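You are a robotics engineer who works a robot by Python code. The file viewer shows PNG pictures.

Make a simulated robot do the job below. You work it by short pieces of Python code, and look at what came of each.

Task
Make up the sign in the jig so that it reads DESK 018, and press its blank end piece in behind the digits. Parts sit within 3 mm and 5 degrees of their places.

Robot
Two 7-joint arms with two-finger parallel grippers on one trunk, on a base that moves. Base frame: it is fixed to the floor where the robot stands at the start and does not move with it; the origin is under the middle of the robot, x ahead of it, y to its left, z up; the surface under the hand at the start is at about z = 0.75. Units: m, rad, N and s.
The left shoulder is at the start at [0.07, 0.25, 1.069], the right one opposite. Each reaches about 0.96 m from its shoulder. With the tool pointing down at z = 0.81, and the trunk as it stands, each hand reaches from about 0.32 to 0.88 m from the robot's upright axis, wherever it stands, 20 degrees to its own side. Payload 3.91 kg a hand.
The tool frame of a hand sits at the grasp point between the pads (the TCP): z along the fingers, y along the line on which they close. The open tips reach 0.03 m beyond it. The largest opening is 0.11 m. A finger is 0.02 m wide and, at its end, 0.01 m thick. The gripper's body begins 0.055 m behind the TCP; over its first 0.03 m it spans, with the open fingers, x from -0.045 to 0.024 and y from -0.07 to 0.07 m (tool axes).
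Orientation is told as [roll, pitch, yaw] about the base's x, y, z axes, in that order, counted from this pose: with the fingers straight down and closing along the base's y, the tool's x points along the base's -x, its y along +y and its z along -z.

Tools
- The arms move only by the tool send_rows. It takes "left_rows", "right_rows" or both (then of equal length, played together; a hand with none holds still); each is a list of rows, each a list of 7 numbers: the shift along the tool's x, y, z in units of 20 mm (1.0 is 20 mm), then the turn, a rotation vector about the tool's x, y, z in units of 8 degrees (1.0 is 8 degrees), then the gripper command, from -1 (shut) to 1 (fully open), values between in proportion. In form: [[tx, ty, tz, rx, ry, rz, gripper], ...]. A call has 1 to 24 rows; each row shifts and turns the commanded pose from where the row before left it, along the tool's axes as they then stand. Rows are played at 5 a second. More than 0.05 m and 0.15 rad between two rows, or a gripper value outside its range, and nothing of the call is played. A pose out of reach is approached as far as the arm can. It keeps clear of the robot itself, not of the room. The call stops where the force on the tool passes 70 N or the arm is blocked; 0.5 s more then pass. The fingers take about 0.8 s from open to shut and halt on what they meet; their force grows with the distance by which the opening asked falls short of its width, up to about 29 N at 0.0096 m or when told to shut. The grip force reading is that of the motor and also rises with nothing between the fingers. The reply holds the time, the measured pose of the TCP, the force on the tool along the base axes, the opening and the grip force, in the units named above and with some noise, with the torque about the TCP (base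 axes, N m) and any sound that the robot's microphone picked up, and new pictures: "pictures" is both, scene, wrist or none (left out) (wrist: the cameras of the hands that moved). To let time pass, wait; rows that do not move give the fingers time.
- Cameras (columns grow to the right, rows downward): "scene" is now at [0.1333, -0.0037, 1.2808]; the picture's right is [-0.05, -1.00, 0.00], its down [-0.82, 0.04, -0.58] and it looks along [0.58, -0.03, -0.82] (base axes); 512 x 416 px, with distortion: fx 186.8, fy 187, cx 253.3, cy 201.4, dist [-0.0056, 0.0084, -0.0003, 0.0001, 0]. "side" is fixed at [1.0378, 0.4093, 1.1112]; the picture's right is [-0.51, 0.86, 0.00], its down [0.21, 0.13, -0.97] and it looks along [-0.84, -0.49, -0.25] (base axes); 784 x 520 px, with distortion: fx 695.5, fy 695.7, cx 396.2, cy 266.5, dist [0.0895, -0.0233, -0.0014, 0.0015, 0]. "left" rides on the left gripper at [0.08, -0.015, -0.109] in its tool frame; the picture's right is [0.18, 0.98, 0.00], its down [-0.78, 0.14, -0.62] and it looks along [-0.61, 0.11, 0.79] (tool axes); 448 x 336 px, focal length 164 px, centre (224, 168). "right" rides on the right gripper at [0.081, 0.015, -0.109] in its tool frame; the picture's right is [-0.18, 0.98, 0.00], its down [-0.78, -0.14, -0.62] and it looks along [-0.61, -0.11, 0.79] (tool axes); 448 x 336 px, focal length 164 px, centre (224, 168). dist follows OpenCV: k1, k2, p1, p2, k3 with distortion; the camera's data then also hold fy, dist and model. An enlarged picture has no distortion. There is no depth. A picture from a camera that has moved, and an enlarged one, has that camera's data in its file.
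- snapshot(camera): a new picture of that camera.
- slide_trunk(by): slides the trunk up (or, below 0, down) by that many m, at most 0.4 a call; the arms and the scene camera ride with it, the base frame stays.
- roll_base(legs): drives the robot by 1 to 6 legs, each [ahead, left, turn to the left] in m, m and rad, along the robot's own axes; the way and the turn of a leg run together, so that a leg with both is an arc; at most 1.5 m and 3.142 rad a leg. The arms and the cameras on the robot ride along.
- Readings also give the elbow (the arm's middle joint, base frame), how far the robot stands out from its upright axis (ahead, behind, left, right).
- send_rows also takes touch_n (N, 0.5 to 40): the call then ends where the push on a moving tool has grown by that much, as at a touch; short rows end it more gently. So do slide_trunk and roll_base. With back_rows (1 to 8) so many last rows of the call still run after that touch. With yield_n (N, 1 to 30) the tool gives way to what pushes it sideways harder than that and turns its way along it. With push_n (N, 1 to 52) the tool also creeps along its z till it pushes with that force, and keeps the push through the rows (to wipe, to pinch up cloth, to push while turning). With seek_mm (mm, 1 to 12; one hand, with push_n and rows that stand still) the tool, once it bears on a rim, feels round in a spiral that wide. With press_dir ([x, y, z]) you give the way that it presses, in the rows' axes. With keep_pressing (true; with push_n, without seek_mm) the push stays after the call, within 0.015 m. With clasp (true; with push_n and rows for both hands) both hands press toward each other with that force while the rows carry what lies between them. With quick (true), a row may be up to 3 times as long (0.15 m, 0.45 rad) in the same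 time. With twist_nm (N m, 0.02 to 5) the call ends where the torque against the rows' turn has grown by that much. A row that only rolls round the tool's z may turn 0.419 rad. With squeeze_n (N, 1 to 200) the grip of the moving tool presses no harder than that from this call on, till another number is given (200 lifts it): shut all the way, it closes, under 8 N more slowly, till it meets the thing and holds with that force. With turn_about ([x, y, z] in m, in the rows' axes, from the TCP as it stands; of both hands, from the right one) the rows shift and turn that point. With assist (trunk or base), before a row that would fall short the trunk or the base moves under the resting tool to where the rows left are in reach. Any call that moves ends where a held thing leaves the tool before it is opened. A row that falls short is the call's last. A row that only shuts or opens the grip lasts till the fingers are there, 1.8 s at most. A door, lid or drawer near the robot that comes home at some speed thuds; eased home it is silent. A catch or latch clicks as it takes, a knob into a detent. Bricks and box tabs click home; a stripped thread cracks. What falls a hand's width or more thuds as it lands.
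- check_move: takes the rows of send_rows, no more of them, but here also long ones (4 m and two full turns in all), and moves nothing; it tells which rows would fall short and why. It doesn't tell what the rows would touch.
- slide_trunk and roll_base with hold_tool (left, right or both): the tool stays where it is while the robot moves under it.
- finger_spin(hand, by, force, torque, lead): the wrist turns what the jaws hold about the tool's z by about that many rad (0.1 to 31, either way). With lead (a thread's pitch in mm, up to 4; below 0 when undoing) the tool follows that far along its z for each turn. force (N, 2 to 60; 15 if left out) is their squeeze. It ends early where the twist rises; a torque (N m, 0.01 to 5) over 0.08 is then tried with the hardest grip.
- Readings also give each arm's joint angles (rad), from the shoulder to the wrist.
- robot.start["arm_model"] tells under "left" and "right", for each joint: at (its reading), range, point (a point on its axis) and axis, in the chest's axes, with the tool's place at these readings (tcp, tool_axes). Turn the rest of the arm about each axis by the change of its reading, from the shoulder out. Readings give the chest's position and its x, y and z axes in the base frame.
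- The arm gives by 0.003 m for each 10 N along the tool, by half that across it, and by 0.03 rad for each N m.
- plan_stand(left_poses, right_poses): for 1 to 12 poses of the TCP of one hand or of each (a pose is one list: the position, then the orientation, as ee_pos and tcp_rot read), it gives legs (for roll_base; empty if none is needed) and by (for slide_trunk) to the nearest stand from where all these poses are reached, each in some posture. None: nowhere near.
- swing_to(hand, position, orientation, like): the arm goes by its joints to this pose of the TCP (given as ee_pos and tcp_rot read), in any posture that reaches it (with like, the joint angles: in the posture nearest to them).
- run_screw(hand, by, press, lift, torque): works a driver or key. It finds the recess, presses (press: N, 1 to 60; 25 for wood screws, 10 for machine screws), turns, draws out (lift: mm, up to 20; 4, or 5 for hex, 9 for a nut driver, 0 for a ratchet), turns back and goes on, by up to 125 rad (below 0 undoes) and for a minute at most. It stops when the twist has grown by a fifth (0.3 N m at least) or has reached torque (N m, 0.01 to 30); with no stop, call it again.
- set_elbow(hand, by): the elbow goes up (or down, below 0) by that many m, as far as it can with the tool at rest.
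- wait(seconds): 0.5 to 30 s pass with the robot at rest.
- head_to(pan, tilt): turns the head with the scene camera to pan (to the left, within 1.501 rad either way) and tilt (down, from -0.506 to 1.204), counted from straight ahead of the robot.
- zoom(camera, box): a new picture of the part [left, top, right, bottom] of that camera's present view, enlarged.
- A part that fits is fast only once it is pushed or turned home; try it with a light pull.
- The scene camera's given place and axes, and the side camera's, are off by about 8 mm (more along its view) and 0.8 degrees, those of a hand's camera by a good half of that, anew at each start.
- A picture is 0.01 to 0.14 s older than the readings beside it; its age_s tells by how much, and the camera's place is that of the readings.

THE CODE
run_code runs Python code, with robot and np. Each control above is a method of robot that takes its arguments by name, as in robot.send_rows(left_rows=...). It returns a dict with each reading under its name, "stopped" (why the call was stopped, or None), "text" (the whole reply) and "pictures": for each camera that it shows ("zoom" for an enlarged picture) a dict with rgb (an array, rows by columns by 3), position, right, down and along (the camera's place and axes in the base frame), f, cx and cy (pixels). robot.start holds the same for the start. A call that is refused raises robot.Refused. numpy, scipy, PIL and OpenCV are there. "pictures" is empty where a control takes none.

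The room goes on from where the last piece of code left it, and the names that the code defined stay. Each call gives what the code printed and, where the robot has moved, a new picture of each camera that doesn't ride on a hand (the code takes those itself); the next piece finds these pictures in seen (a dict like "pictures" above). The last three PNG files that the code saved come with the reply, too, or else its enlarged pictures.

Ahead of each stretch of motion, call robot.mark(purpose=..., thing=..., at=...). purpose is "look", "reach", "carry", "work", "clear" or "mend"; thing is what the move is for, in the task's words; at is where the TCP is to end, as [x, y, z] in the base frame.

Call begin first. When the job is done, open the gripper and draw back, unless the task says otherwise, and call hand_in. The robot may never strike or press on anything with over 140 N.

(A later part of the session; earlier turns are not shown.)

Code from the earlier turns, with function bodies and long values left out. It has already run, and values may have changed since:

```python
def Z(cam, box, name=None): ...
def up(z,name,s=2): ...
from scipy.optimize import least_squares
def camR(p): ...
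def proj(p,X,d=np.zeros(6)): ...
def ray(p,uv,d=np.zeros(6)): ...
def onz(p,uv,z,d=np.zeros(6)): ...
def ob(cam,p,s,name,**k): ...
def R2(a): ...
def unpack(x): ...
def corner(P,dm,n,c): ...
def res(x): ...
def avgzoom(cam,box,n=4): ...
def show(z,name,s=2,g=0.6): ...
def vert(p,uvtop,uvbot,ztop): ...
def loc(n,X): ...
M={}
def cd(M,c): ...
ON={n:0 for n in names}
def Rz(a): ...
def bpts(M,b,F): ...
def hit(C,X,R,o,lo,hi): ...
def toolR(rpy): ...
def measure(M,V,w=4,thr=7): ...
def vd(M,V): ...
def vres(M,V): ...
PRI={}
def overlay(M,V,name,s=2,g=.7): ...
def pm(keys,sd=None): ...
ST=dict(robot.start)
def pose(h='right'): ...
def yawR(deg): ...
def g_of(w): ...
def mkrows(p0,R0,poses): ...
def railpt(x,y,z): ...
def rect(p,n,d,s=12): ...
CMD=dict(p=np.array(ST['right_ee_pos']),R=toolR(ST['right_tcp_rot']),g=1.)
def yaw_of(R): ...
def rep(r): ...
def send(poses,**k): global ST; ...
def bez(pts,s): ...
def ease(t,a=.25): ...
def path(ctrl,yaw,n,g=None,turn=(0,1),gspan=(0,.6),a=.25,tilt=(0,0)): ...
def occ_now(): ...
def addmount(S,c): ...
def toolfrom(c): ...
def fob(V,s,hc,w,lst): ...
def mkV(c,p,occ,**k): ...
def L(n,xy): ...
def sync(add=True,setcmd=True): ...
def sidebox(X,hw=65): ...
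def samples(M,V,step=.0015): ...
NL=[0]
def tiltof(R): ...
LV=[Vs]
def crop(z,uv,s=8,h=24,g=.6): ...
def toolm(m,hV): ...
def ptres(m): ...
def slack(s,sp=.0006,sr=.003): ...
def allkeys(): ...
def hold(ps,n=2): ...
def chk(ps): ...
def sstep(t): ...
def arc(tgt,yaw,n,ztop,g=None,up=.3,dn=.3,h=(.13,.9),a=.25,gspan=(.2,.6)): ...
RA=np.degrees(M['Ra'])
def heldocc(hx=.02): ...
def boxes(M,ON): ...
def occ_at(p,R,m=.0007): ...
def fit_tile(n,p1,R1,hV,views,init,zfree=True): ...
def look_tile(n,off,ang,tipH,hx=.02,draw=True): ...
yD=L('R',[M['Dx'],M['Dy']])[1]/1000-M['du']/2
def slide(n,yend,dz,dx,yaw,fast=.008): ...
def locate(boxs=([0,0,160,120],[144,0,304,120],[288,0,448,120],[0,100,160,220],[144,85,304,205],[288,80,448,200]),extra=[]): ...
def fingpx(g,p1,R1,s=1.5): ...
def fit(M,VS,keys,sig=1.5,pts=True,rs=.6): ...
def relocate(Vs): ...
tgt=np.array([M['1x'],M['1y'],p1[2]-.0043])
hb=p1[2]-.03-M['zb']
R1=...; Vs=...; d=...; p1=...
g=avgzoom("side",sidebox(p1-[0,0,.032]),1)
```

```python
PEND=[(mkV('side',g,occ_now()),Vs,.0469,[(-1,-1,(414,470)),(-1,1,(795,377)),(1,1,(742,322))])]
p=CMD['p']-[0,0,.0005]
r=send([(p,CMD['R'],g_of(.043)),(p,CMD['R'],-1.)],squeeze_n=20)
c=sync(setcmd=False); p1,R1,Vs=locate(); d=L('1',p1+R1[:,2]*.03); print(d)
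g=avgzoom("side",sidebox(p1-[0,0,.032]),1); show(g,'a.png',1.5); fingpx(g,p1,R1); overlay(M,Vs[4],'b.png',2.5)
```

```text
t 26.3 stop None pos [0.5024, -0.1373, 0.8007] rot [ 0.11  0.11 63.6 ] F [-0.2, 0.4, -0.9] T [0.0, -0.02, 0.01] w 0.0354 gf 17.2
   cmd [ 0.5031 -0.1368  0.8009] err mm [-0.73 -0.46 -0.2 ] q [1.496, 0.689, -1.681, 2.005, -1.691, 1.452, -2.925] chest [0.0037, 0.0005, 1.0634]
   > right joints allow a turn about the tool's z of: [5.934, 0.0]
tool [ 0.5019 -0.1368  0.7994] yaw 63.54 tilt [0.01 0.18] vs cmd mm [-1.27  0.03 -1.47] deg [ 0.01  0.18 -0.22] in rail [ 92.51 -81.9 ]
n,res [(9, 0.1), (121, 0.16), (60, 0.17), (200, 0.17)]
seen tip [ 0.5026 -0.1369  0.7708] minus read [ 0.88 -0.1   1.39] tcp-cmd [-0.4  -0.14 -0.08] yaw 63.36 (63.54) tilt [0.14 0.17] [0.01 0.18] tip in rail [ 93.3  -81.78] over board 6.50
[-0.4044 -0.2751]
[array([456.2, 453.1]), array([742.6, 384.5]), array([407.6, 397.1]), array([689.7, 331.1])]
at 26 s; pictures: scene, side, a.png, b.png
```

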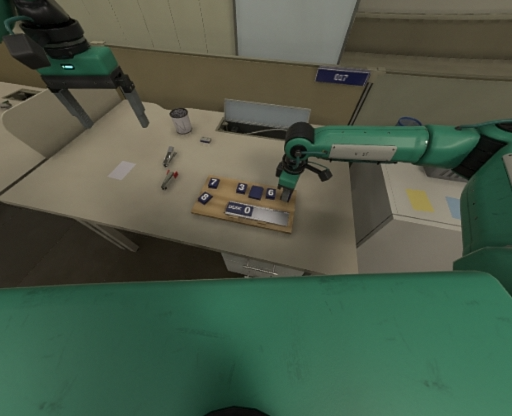

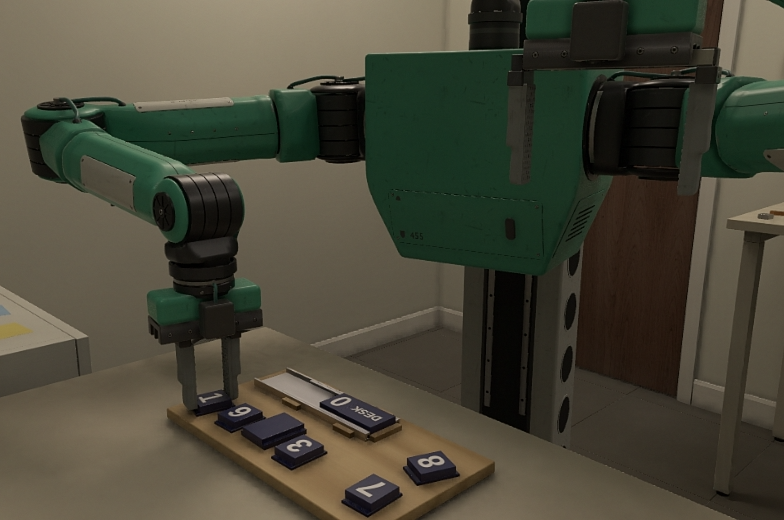

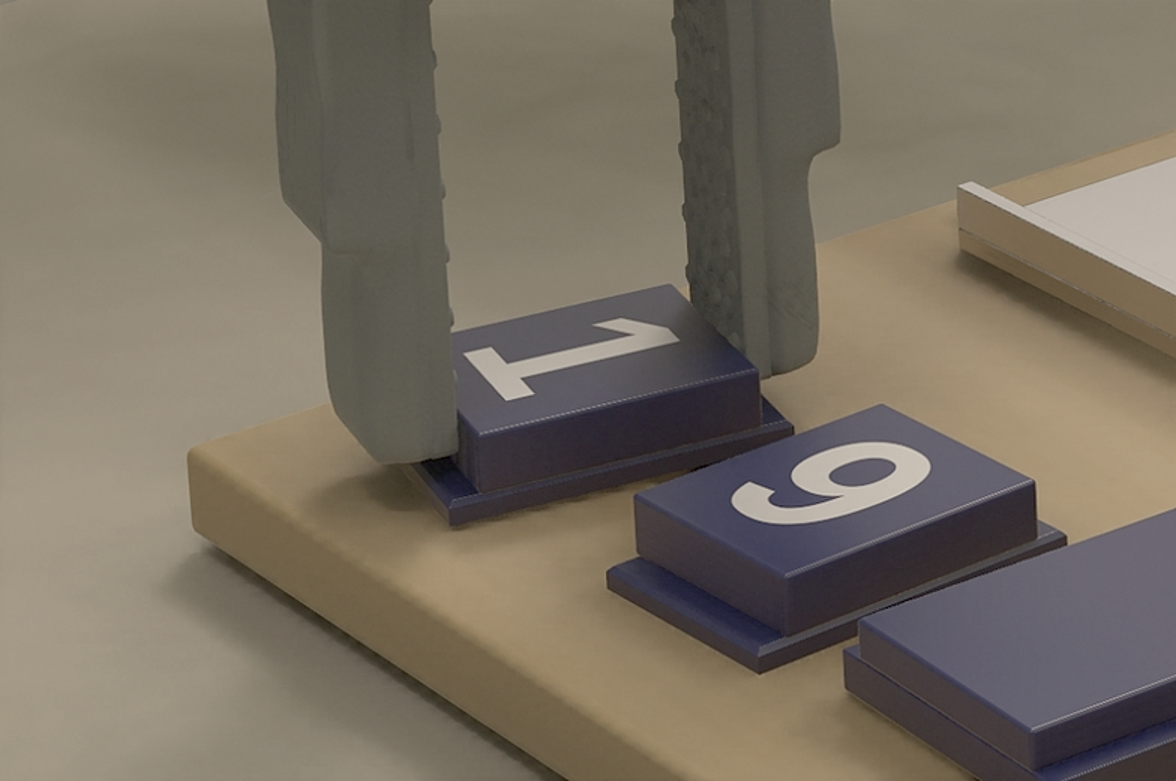

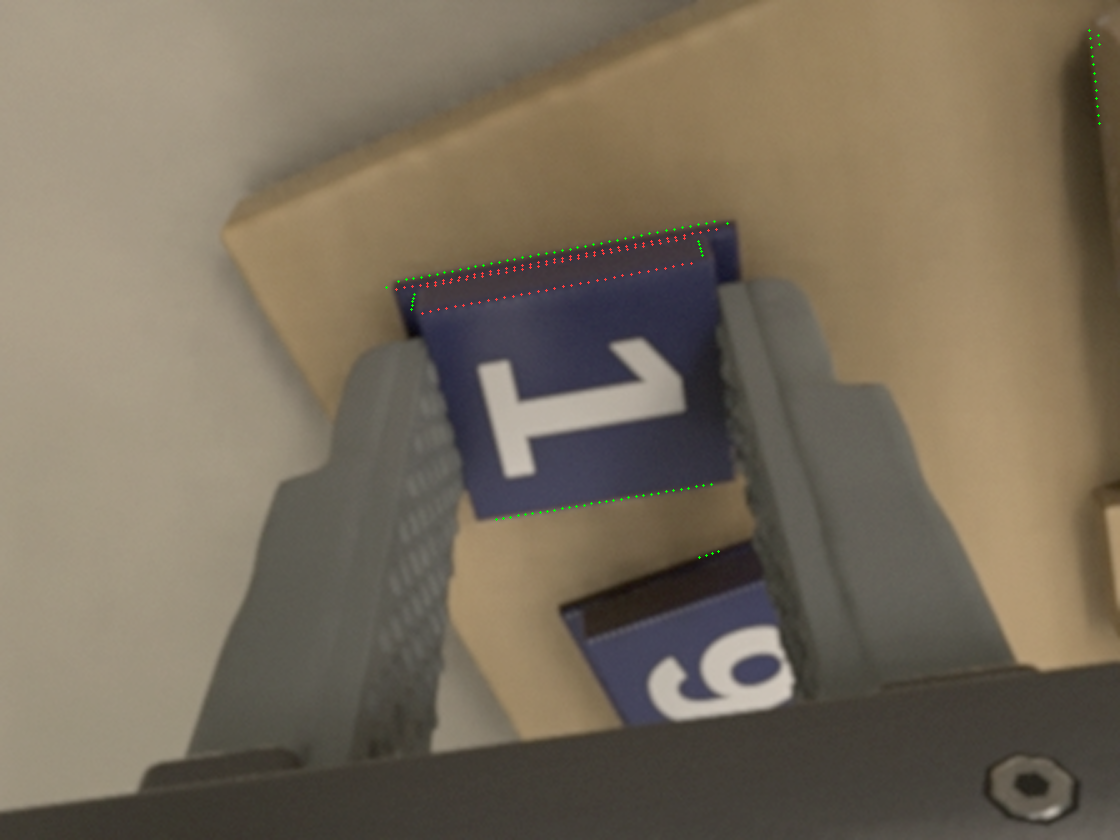

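```python
CMD['p'],CMD['R']=p1.copy(),yawR(yaw_of(R1)+.1)
robot.mark(purpose="carry",thing="digit tile 1",at=[float(v) for v in railpt(0,-.070,.803)])
ps=arc(railpt(0,-.070,.8125),RA-90,24,.835,up=.25,dn=.3,h=(.1,.88))
y0=yaw_of(CMD['R']); ps=[(p,yawR(y0+(RA-90-y0)*ease((i+1-.7)/23.3,.14)),g) for i,(p,R,g) in enumerate(ps)]; chk(ps)
print(robot.check_move(right_rows=mkrows(CMD['p'],CMD['R'],ps))['text'])
r=send(ps); ON['1']=None
p1,R1,W=look_tile('1',0,90,.0065,draw=False)
for V,nm,s in zip(W,'ab',(2.5,1.5)): V2=dict(V); V2['only']=None; overlay(M,V2,nm+'.png',s)
```

```text
rows 24 max step 0.008379137915839382 0.14672165491606504
   [0.  0.  2.5] [ 87.2 -35.6  -9.2] 63.3 -1.0
   [0.  0.  8.9] [ 87.2 -35.6  -2.8] 61.3 -1.0
   [-0.2  0.1 17.1] [ 86.9 -35.5   5.4] 56.6 -1.0
   [-1.7  0.7 25.3] [ 85.5 -34.9  13.6] 49.4 -1.0
   [-4.5  1.8 31.7] [ 82.7 -33.8  20. ] 41.0 -1.0
   [-80.7  32.9  32.5] [ 6.5 -2.6 20.8] -68.3 -1.0
   [-84.2  34.4  29.2] [ 3.  -1.2 17.5] -76.7 -1.0
   [-86.3  35.2  24.8] [ 0.8 -0.3 13.1] -85.1 -1.0
   [-87.2  35.6  20.1] [ 0.  -0.   8.5] -93.4 -1.0
   [-87.2  35.6  15.9] [0.  0.  4.2] -99.8 -1.0
   [-87.2  35.6  12.9] [0.  0.  1.2] -103.7 -1.0
   [-87.2  35.6  11.7] [0. 0. 0.] -105.0 -1.0
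every row is in reach
t 31.5 stop None pos [0.4144, -0.1018, 0.8114] rot [  -0.11    0.06 -104.85] F [0.6, -0.1, -0.5] T [-0.03, 0.02, 0.0] w 0.0354 gf 17.2
   cmd [ 0.4156 -0.1014  0.8125] err mm [-1.16 -0.4  -1.1 ] q [1.435, 0.639, -1.611, 2.227, -1.731, 1.541, 0.281] chest [0.0035, 0.0005, 1.0625]
   > right joints allow a turn about the tool's z of: [2.793, -3.316]
tool [ 0.4149 -0.1026  0.8119] yaw -104.90 tilt [0.03 0.21] vs cmd mm [-0.71 -1.19 -0.58] deg [0.03 0.21 0.09] in rail [ -0.38 -71.33]
n,res [(488, 0.42), (122, 0.21), (135, 0.32), (27, 0.1)]
seen tip [ 0.4146 -0.1017  0.783 ] minus read [-0.12  0.88  1.12] tcp-cmd [-1.08 -0.24  0.53] yaw -104.83 (-104.90) tilt [-0.1  -0.27] [0.03 0.21] tip in rail [ -0.83 -70.53] over board 18.72
1 in rail [ -0.13 -70.78] ang 0.33 z over floor 9.75 [(108, 0.09), (145, 0.12)]
at 32 s; pictures: scene, side, a.png, b.png
```

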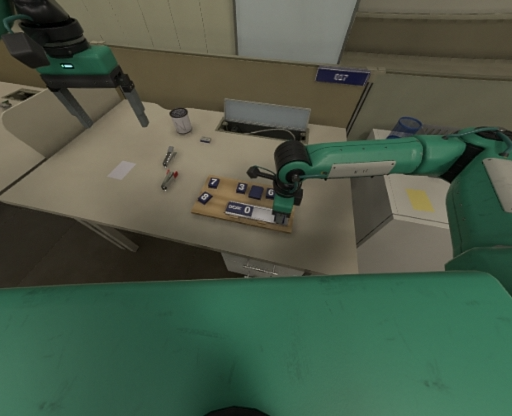

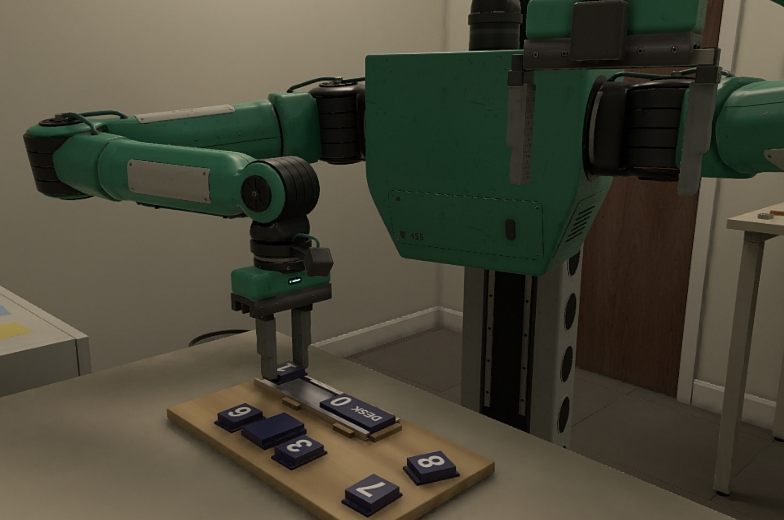

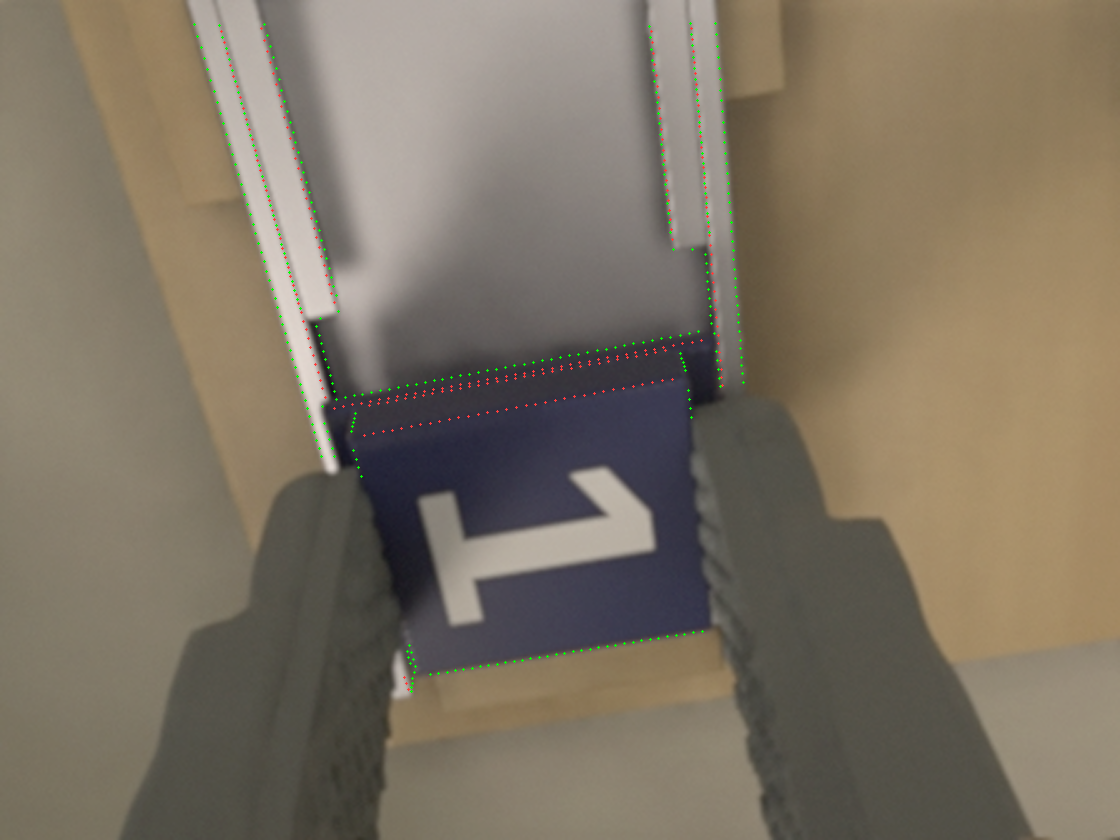

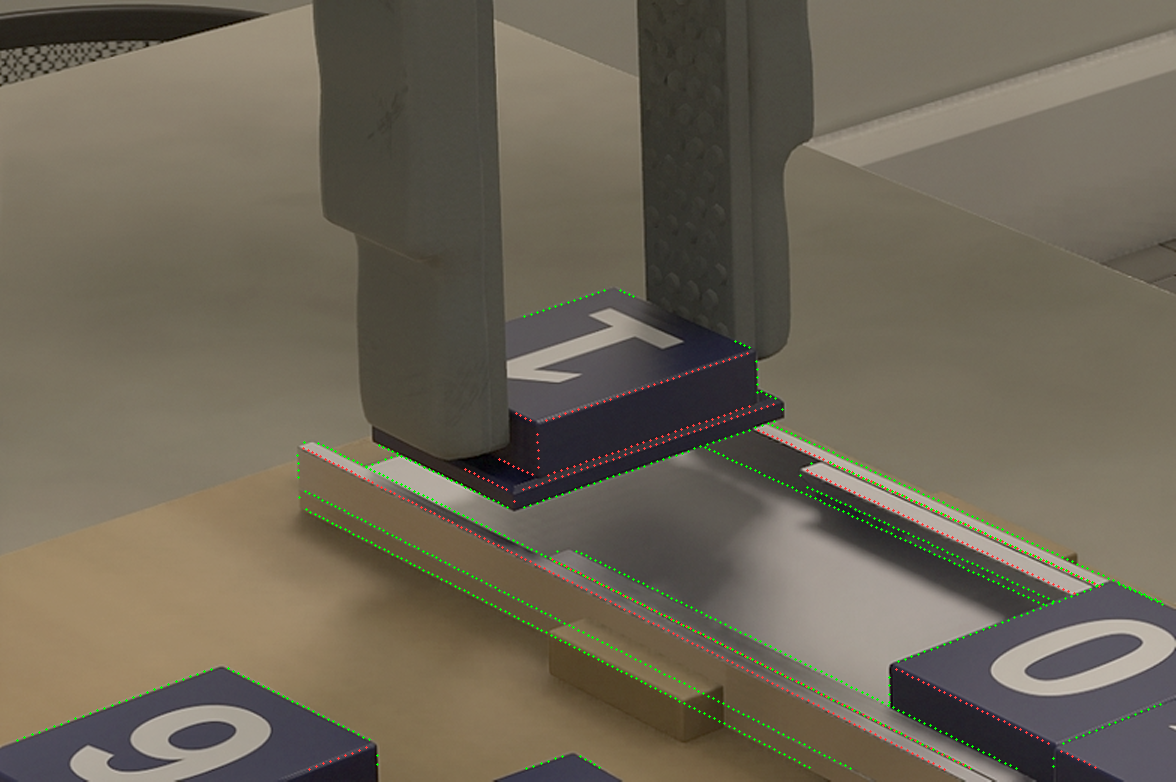

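```python
def lower(n,p1,R1,extra=.0003,ang=0):
    CMD['p'],CMD['R']=p1.copy(),yawR(yaw_of(R1))
    t=L('R',[M[n+'rx'],M[n+'ry']])/1000; c=L('R',p1)/1000; Ry=yawR(yaw_of(R1)-np.degrees(M[n+'ra']-M['Ra'])+ang); H=M[n+'rz']+extra
    fr=[(.7,.03),(1,.1),(1,.22),(1,.38),(1,.56),(1,.74),(1,.9),(1,1),(1,1),(1,1)]
    return [(railpt(c[0]-t[0]*a,c[1],p1[2]-H*b),Ry,-1.) for a,b in fr]
r=send(lower('1',p1,R1),touch_n=4)
p1,R1,W=look_tile('1',0,90,.0065)
```

```text
t 33.3 stop stopped in row 6 (right hand): the force on the tool changed by as much as was asked; the commanded pose now lies on the row's line, as far along as the tool got pos [0.4148, -0.1018, 0.8082] rot [  -0.29    0.46 -105.31] F [-0.3, -0.7, 0.1] T [0.01, -0.01, 0.0] w 0.0354 gf 17.8
   cmd [ 0.4146 -0.1017  0.803 ] err mm [ 0.19 -0.12  5.22] q [1.426, 0.642, -1.611, 2.227, -1.742, 1.532, 0.286] chest [0.0035, 0.0006, 1.0624]
   > right joints allow a turn about the tool's z of: [2.793, -3.316]
   > stopped in row 6 (right hand): the force on the tool changed by as much as was asked; the commanded pose now lies on the row's line, as far along as the tool got
tool [ 0.4145 -0.1028  0.8083] yaw -105.40 tilt [0.43 0.14] vs cmd mm [-0.32 -1.01  0.14] deg [-0.08 -0.02 -0.1 ] in rail [ -0.68 -71.64]
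n,res [(477, 0.39), (122, 0.16), (140, 0.35), (28, 0.12)]
seen tip [ 0.4144 -0.1012  0.779 ] minus read [-0.04  1.41  0.71] tcp-cmd [-0.56  0.42  0.85] yaw -105.25 (-105.40) tilt [ 0.4  -0.23] [0.43 0.14] tip in rail [ -1.22 -70.09] over board 14.74
1 in rail [ -0.35 -70.41] ang 0.27 z over floor 6.08 [(109, 0.38), (130, 0.39)]
at 33 s; pictures: scene, side, a.png, b.png
```

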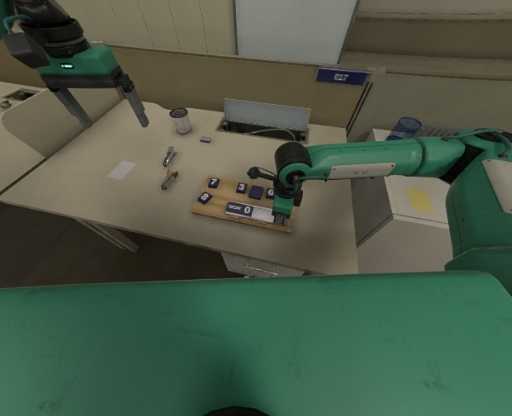

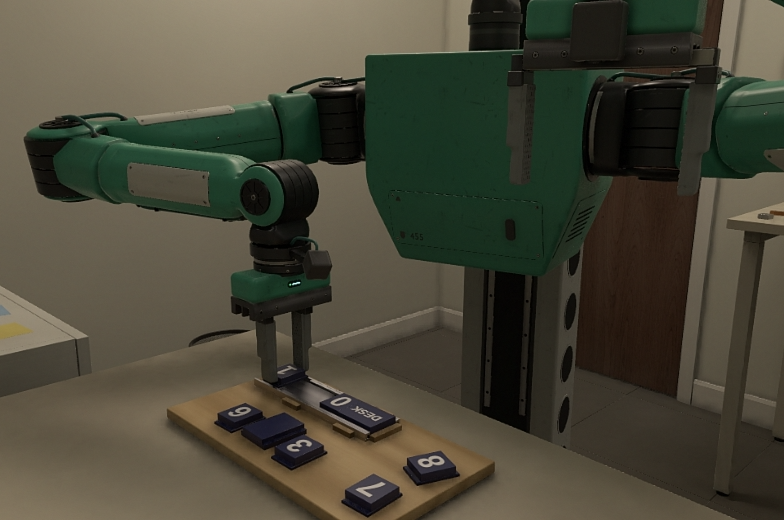

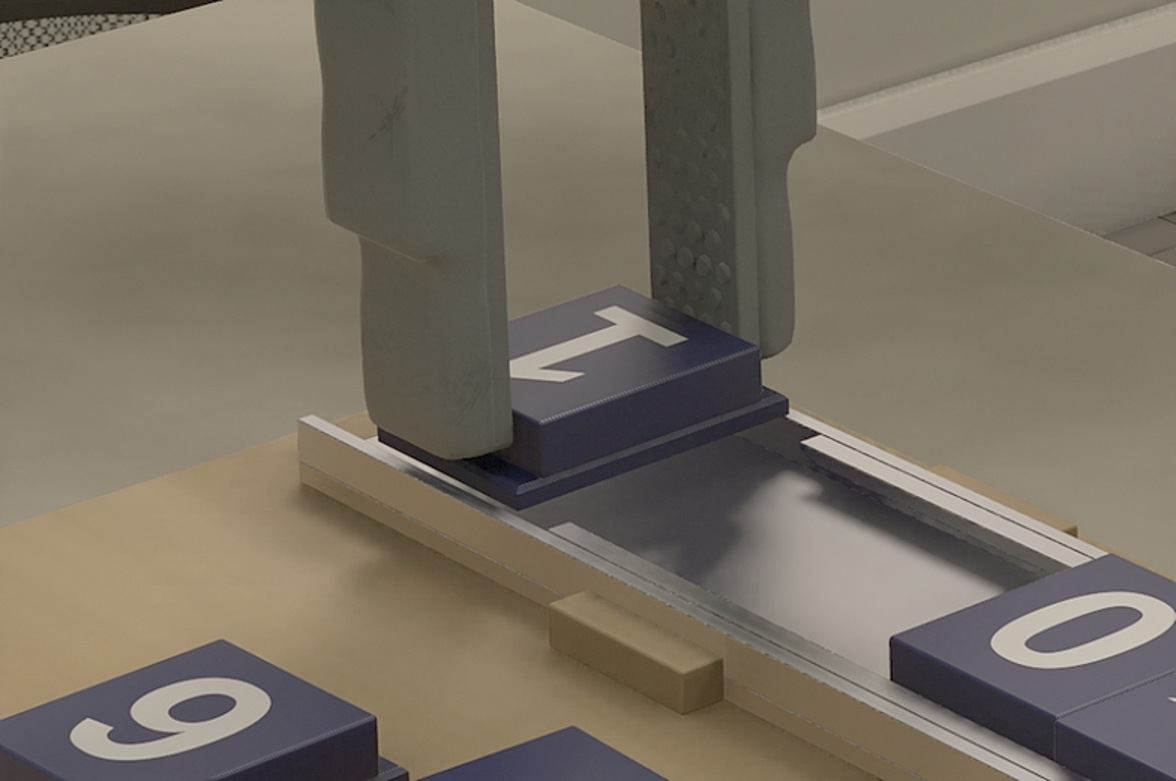

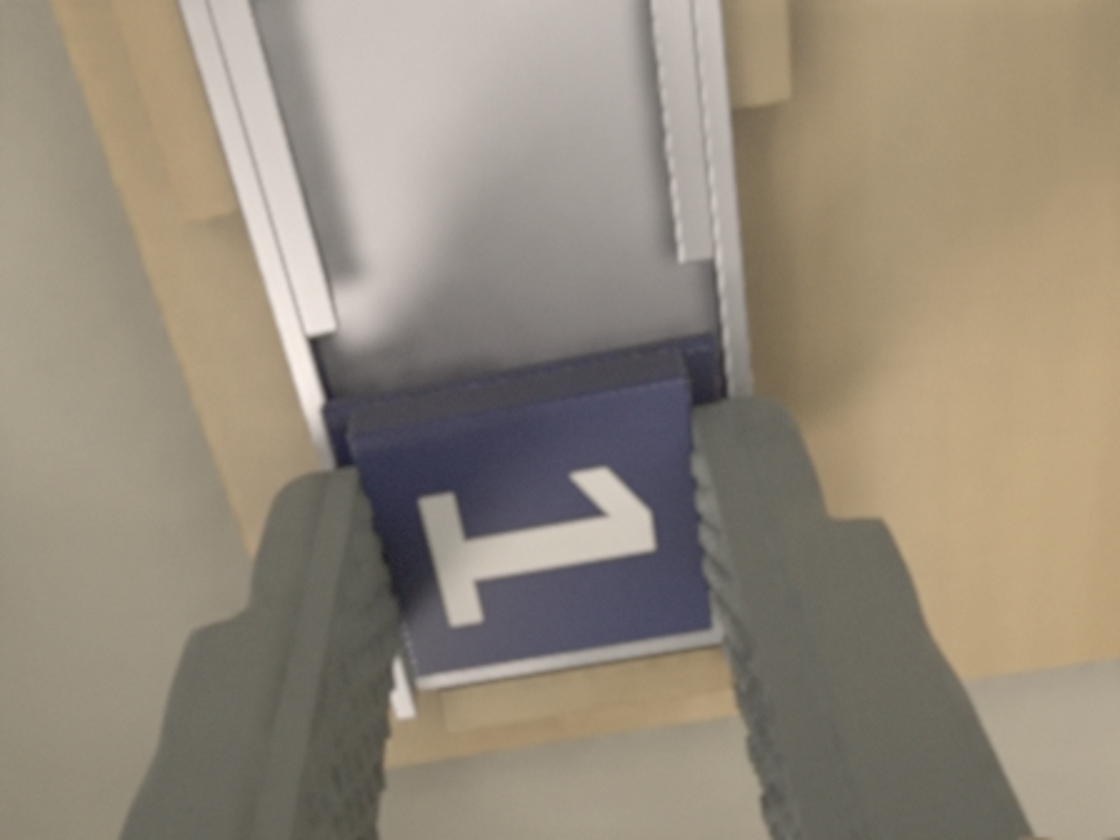

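```python
hz=avgzoom("right",[188,102,263,158],3); show(hz,'a.png',3.5,.55)
V2=dict(W[0]); V2['only']=None; V2['p']=hz; overlay(M,V2,'b.png',3.5,.55)
```

```text
at 33 s; pictures: a.png, b.png
```

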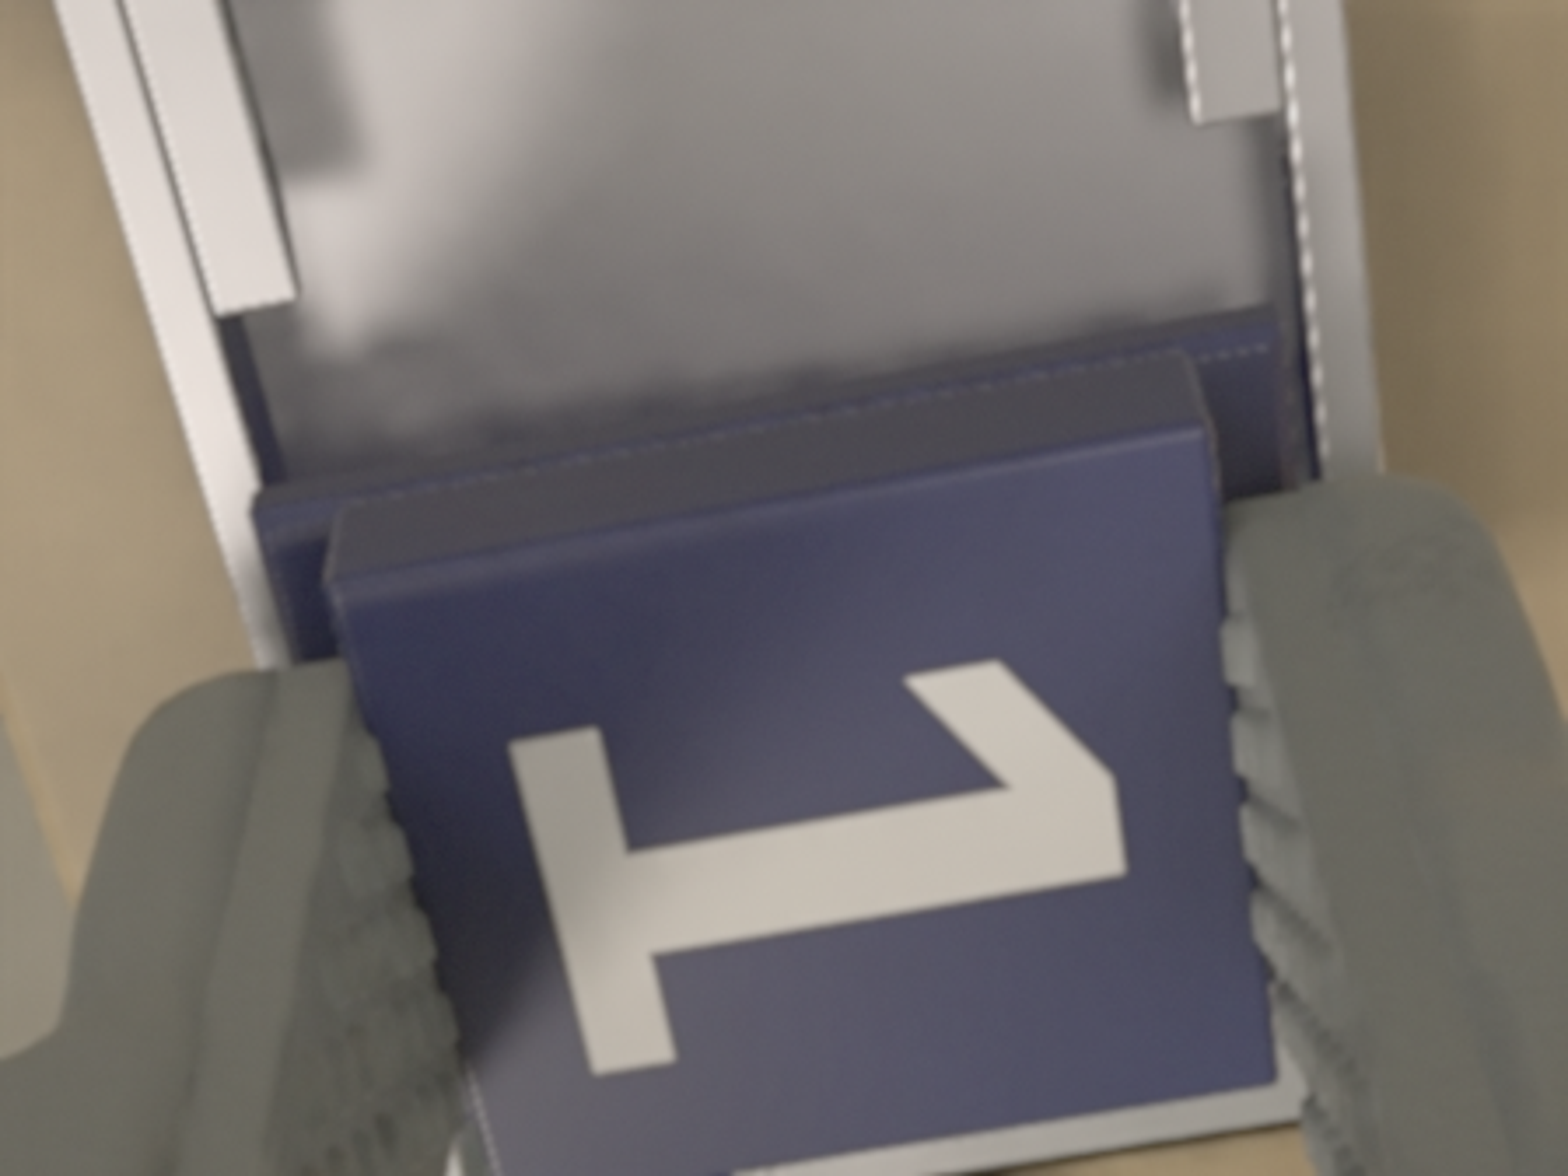

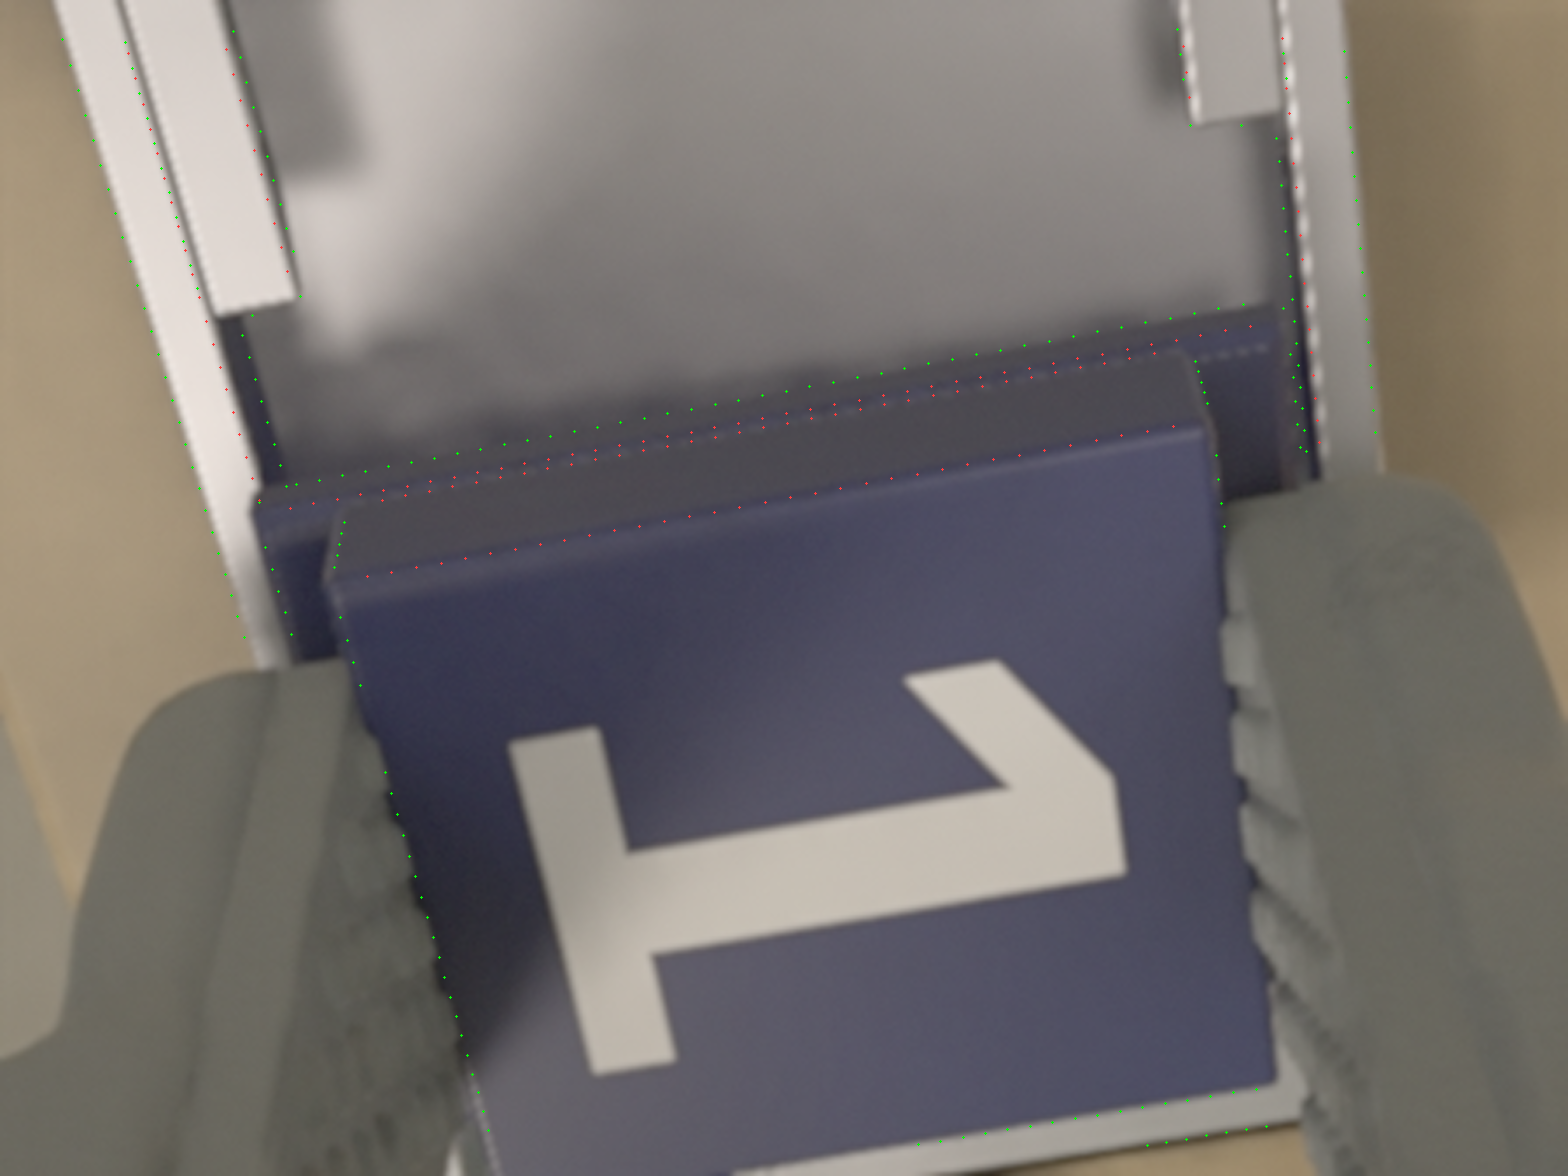

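```python
CMD['p'],CMD['R']=p1.copy(),yawR(yaw_of(R1))
c=L('R',p1)/1000; Ry=CMD['R']; H=.0063
ps=[(railpt(c[0]+.0007,c[1],p1[2]-H*b),Ry,-1.) for b in (0,0,.08,.25,.5,.75,.92,1,1,1)]
r=send(ps,touch_n=4)
p1,R1,W=look_tile('1',0,90,.0065)
```

```text
t 35.5 stop None pos [0.4153, -0.1014, 0.8016] rot [  -0.11    0.23 -105.48] F [0.2, -1.9, 2.2] T [-0.09, -0.06, 0.01] w 0.0354 gf 17.3
   cmd [ 0.4149 -0.1016  0.8027] err mm [ 0.38  0.16 -1.15] q [1.417, 0.641, -1.62, 2.224, -1.758, 1.529, 0.286] chest [0.0034, 0.0004, 1.0625]
   > right joints allow a turn about the tool's z of: [2.793, -3.316]
tool [ 0.4154 -0.1023  0.8033] yaw -105.49 tilt [ 0.31 -0.07] vs cmd mm [ 0.44 -0.74  0.56] deg [ 0.31 -0.07 -0.24] in rail [  0.04 -70.93]
n,res [(1, 0.06), (467, 0.4), (122, 0.25), (169, 0.31), (32, 0.07)]
seen tip [ 0.4149 -0.1014  0.7735] minus read [-0.5   0.73  0.15] tcp-cmd [-0.12  0.14  0.71] yaw -105.27 (-105.49) tilt [ 0.03 -0.18] [ 0.31 -0.07] tip in rail [ -0.64 -70.18] over board 9.15
1 in rail [ -0.34 -70.75] ang -0.11 z over floor 0.32 [(125, 0.14), (36, 0.11)]
at 36 s; pictures: scene, side, a.png, b.png
```

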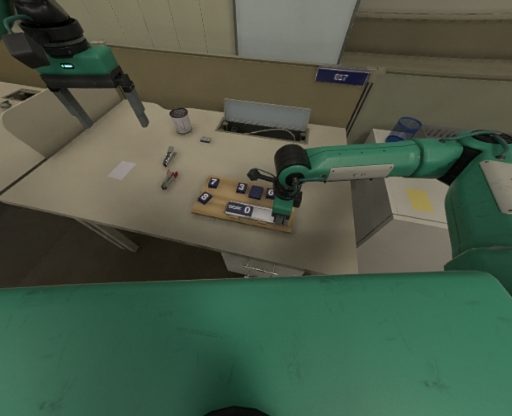

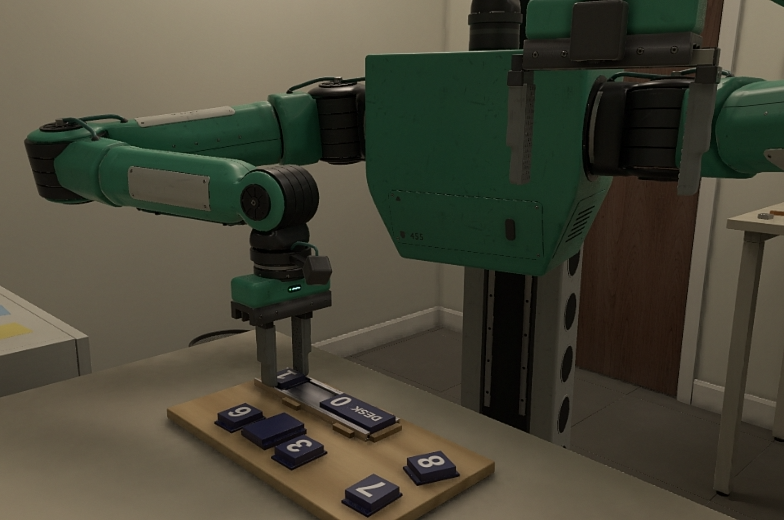

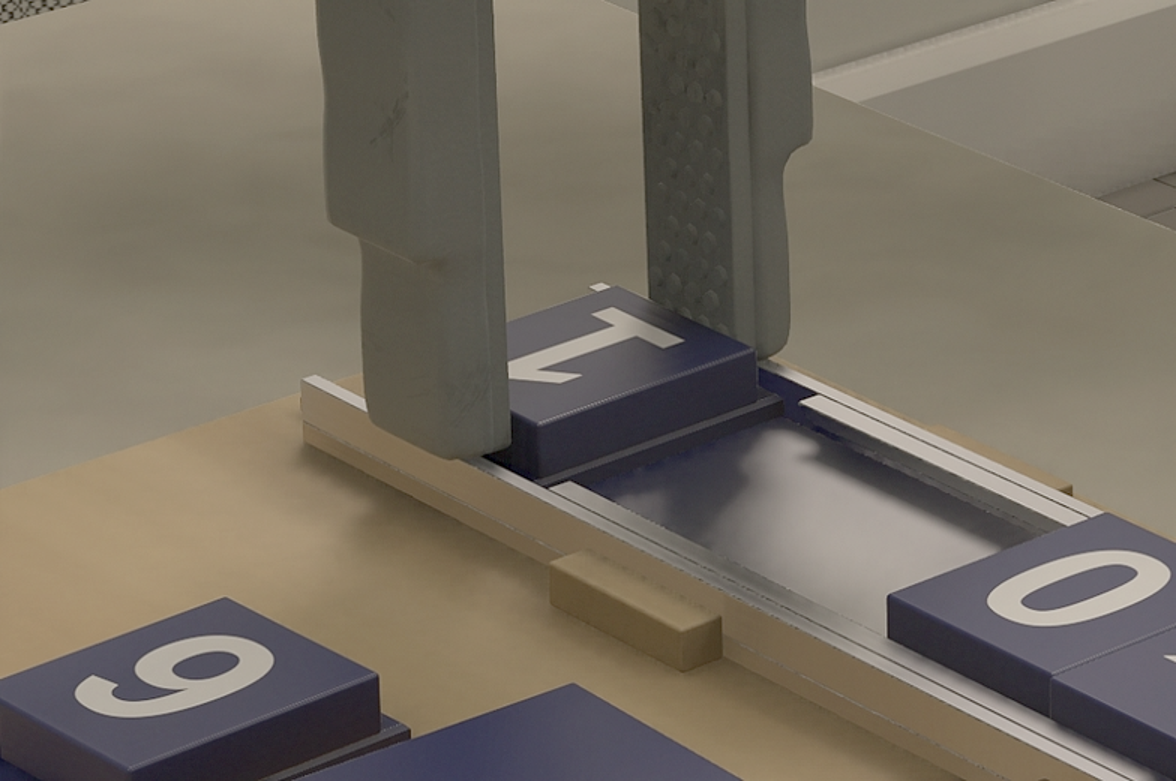

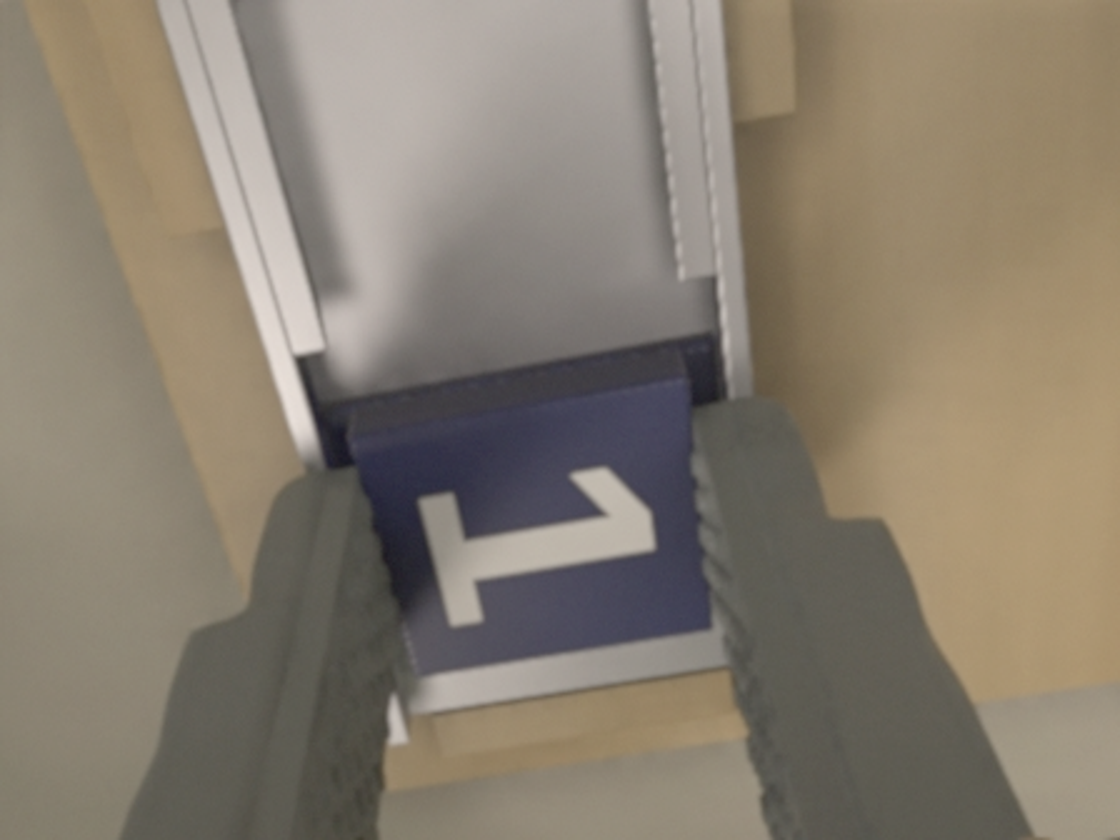

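```python
CMD['p'],CMD['R']=p1.copy(),yawR(yaw_of(R1))
ps=slide('1',yD-1.5*M['fu']+.001,-.0002,.0002,yaw_of(R1)+.1); print(len(ps))
robot.mark(purpose="work",thing="digit tile 1",at=[float(v) for v in ps[-1][0]])
r=send(ps,touch_n=8)
p1,R1,W=look_tile('1',-.0004,90,.0062)
```

```text
18
t 40.0 stop None pos [0.4339, -0.0328, 0.8039] rot [  -0.23    0.06 -105.25] F [-1.5, -4.6, -0.5] T [-0.07, 0.02, 0.12] w 0.0354 gf 17.7
   cmd [ 0.4338 -0.0311  0.8037] err mm [ 0.06 -1.72  0.24] q [1.414, 0.443, -1.604, 2.073, -1.744, 1.55, 0.33] chest [0.0035, 0.0003, 1.0625]
   > right joints allow a turn about the tool's z of: [2.793, -3.316]
tool [ 0.4351 -0.0336  0.8028] yaw -105.29 tilt [0.04 0.22] vs cmd mm [ 1.24 -2.5  -0.83] deg [ 0.04  0.22 -0.11] in rail [1.31 0.55]
n,res [(1, 0.21), (437, 0.36), (109, 0.42), (213, 0.28), (109, 0.16)]
seen tip [ 0.434  -0.0322  0.7732] minus read [-1.    1.36  0.35] tcp-cmd [-0.06 -1.18 -0.48] yaw -105.12 (-105.29) tilt [ 0.1  -0.34] [0.04 0.22] tip in rail [-0.13  1.59] over board 8.87
1 in rail [0.64 1.68] ang 0.40 z over floor 0.94 [(75, 0.17), (36, 0.25)]
at 40 s; pictures: scene, side, a.png, b.png
```

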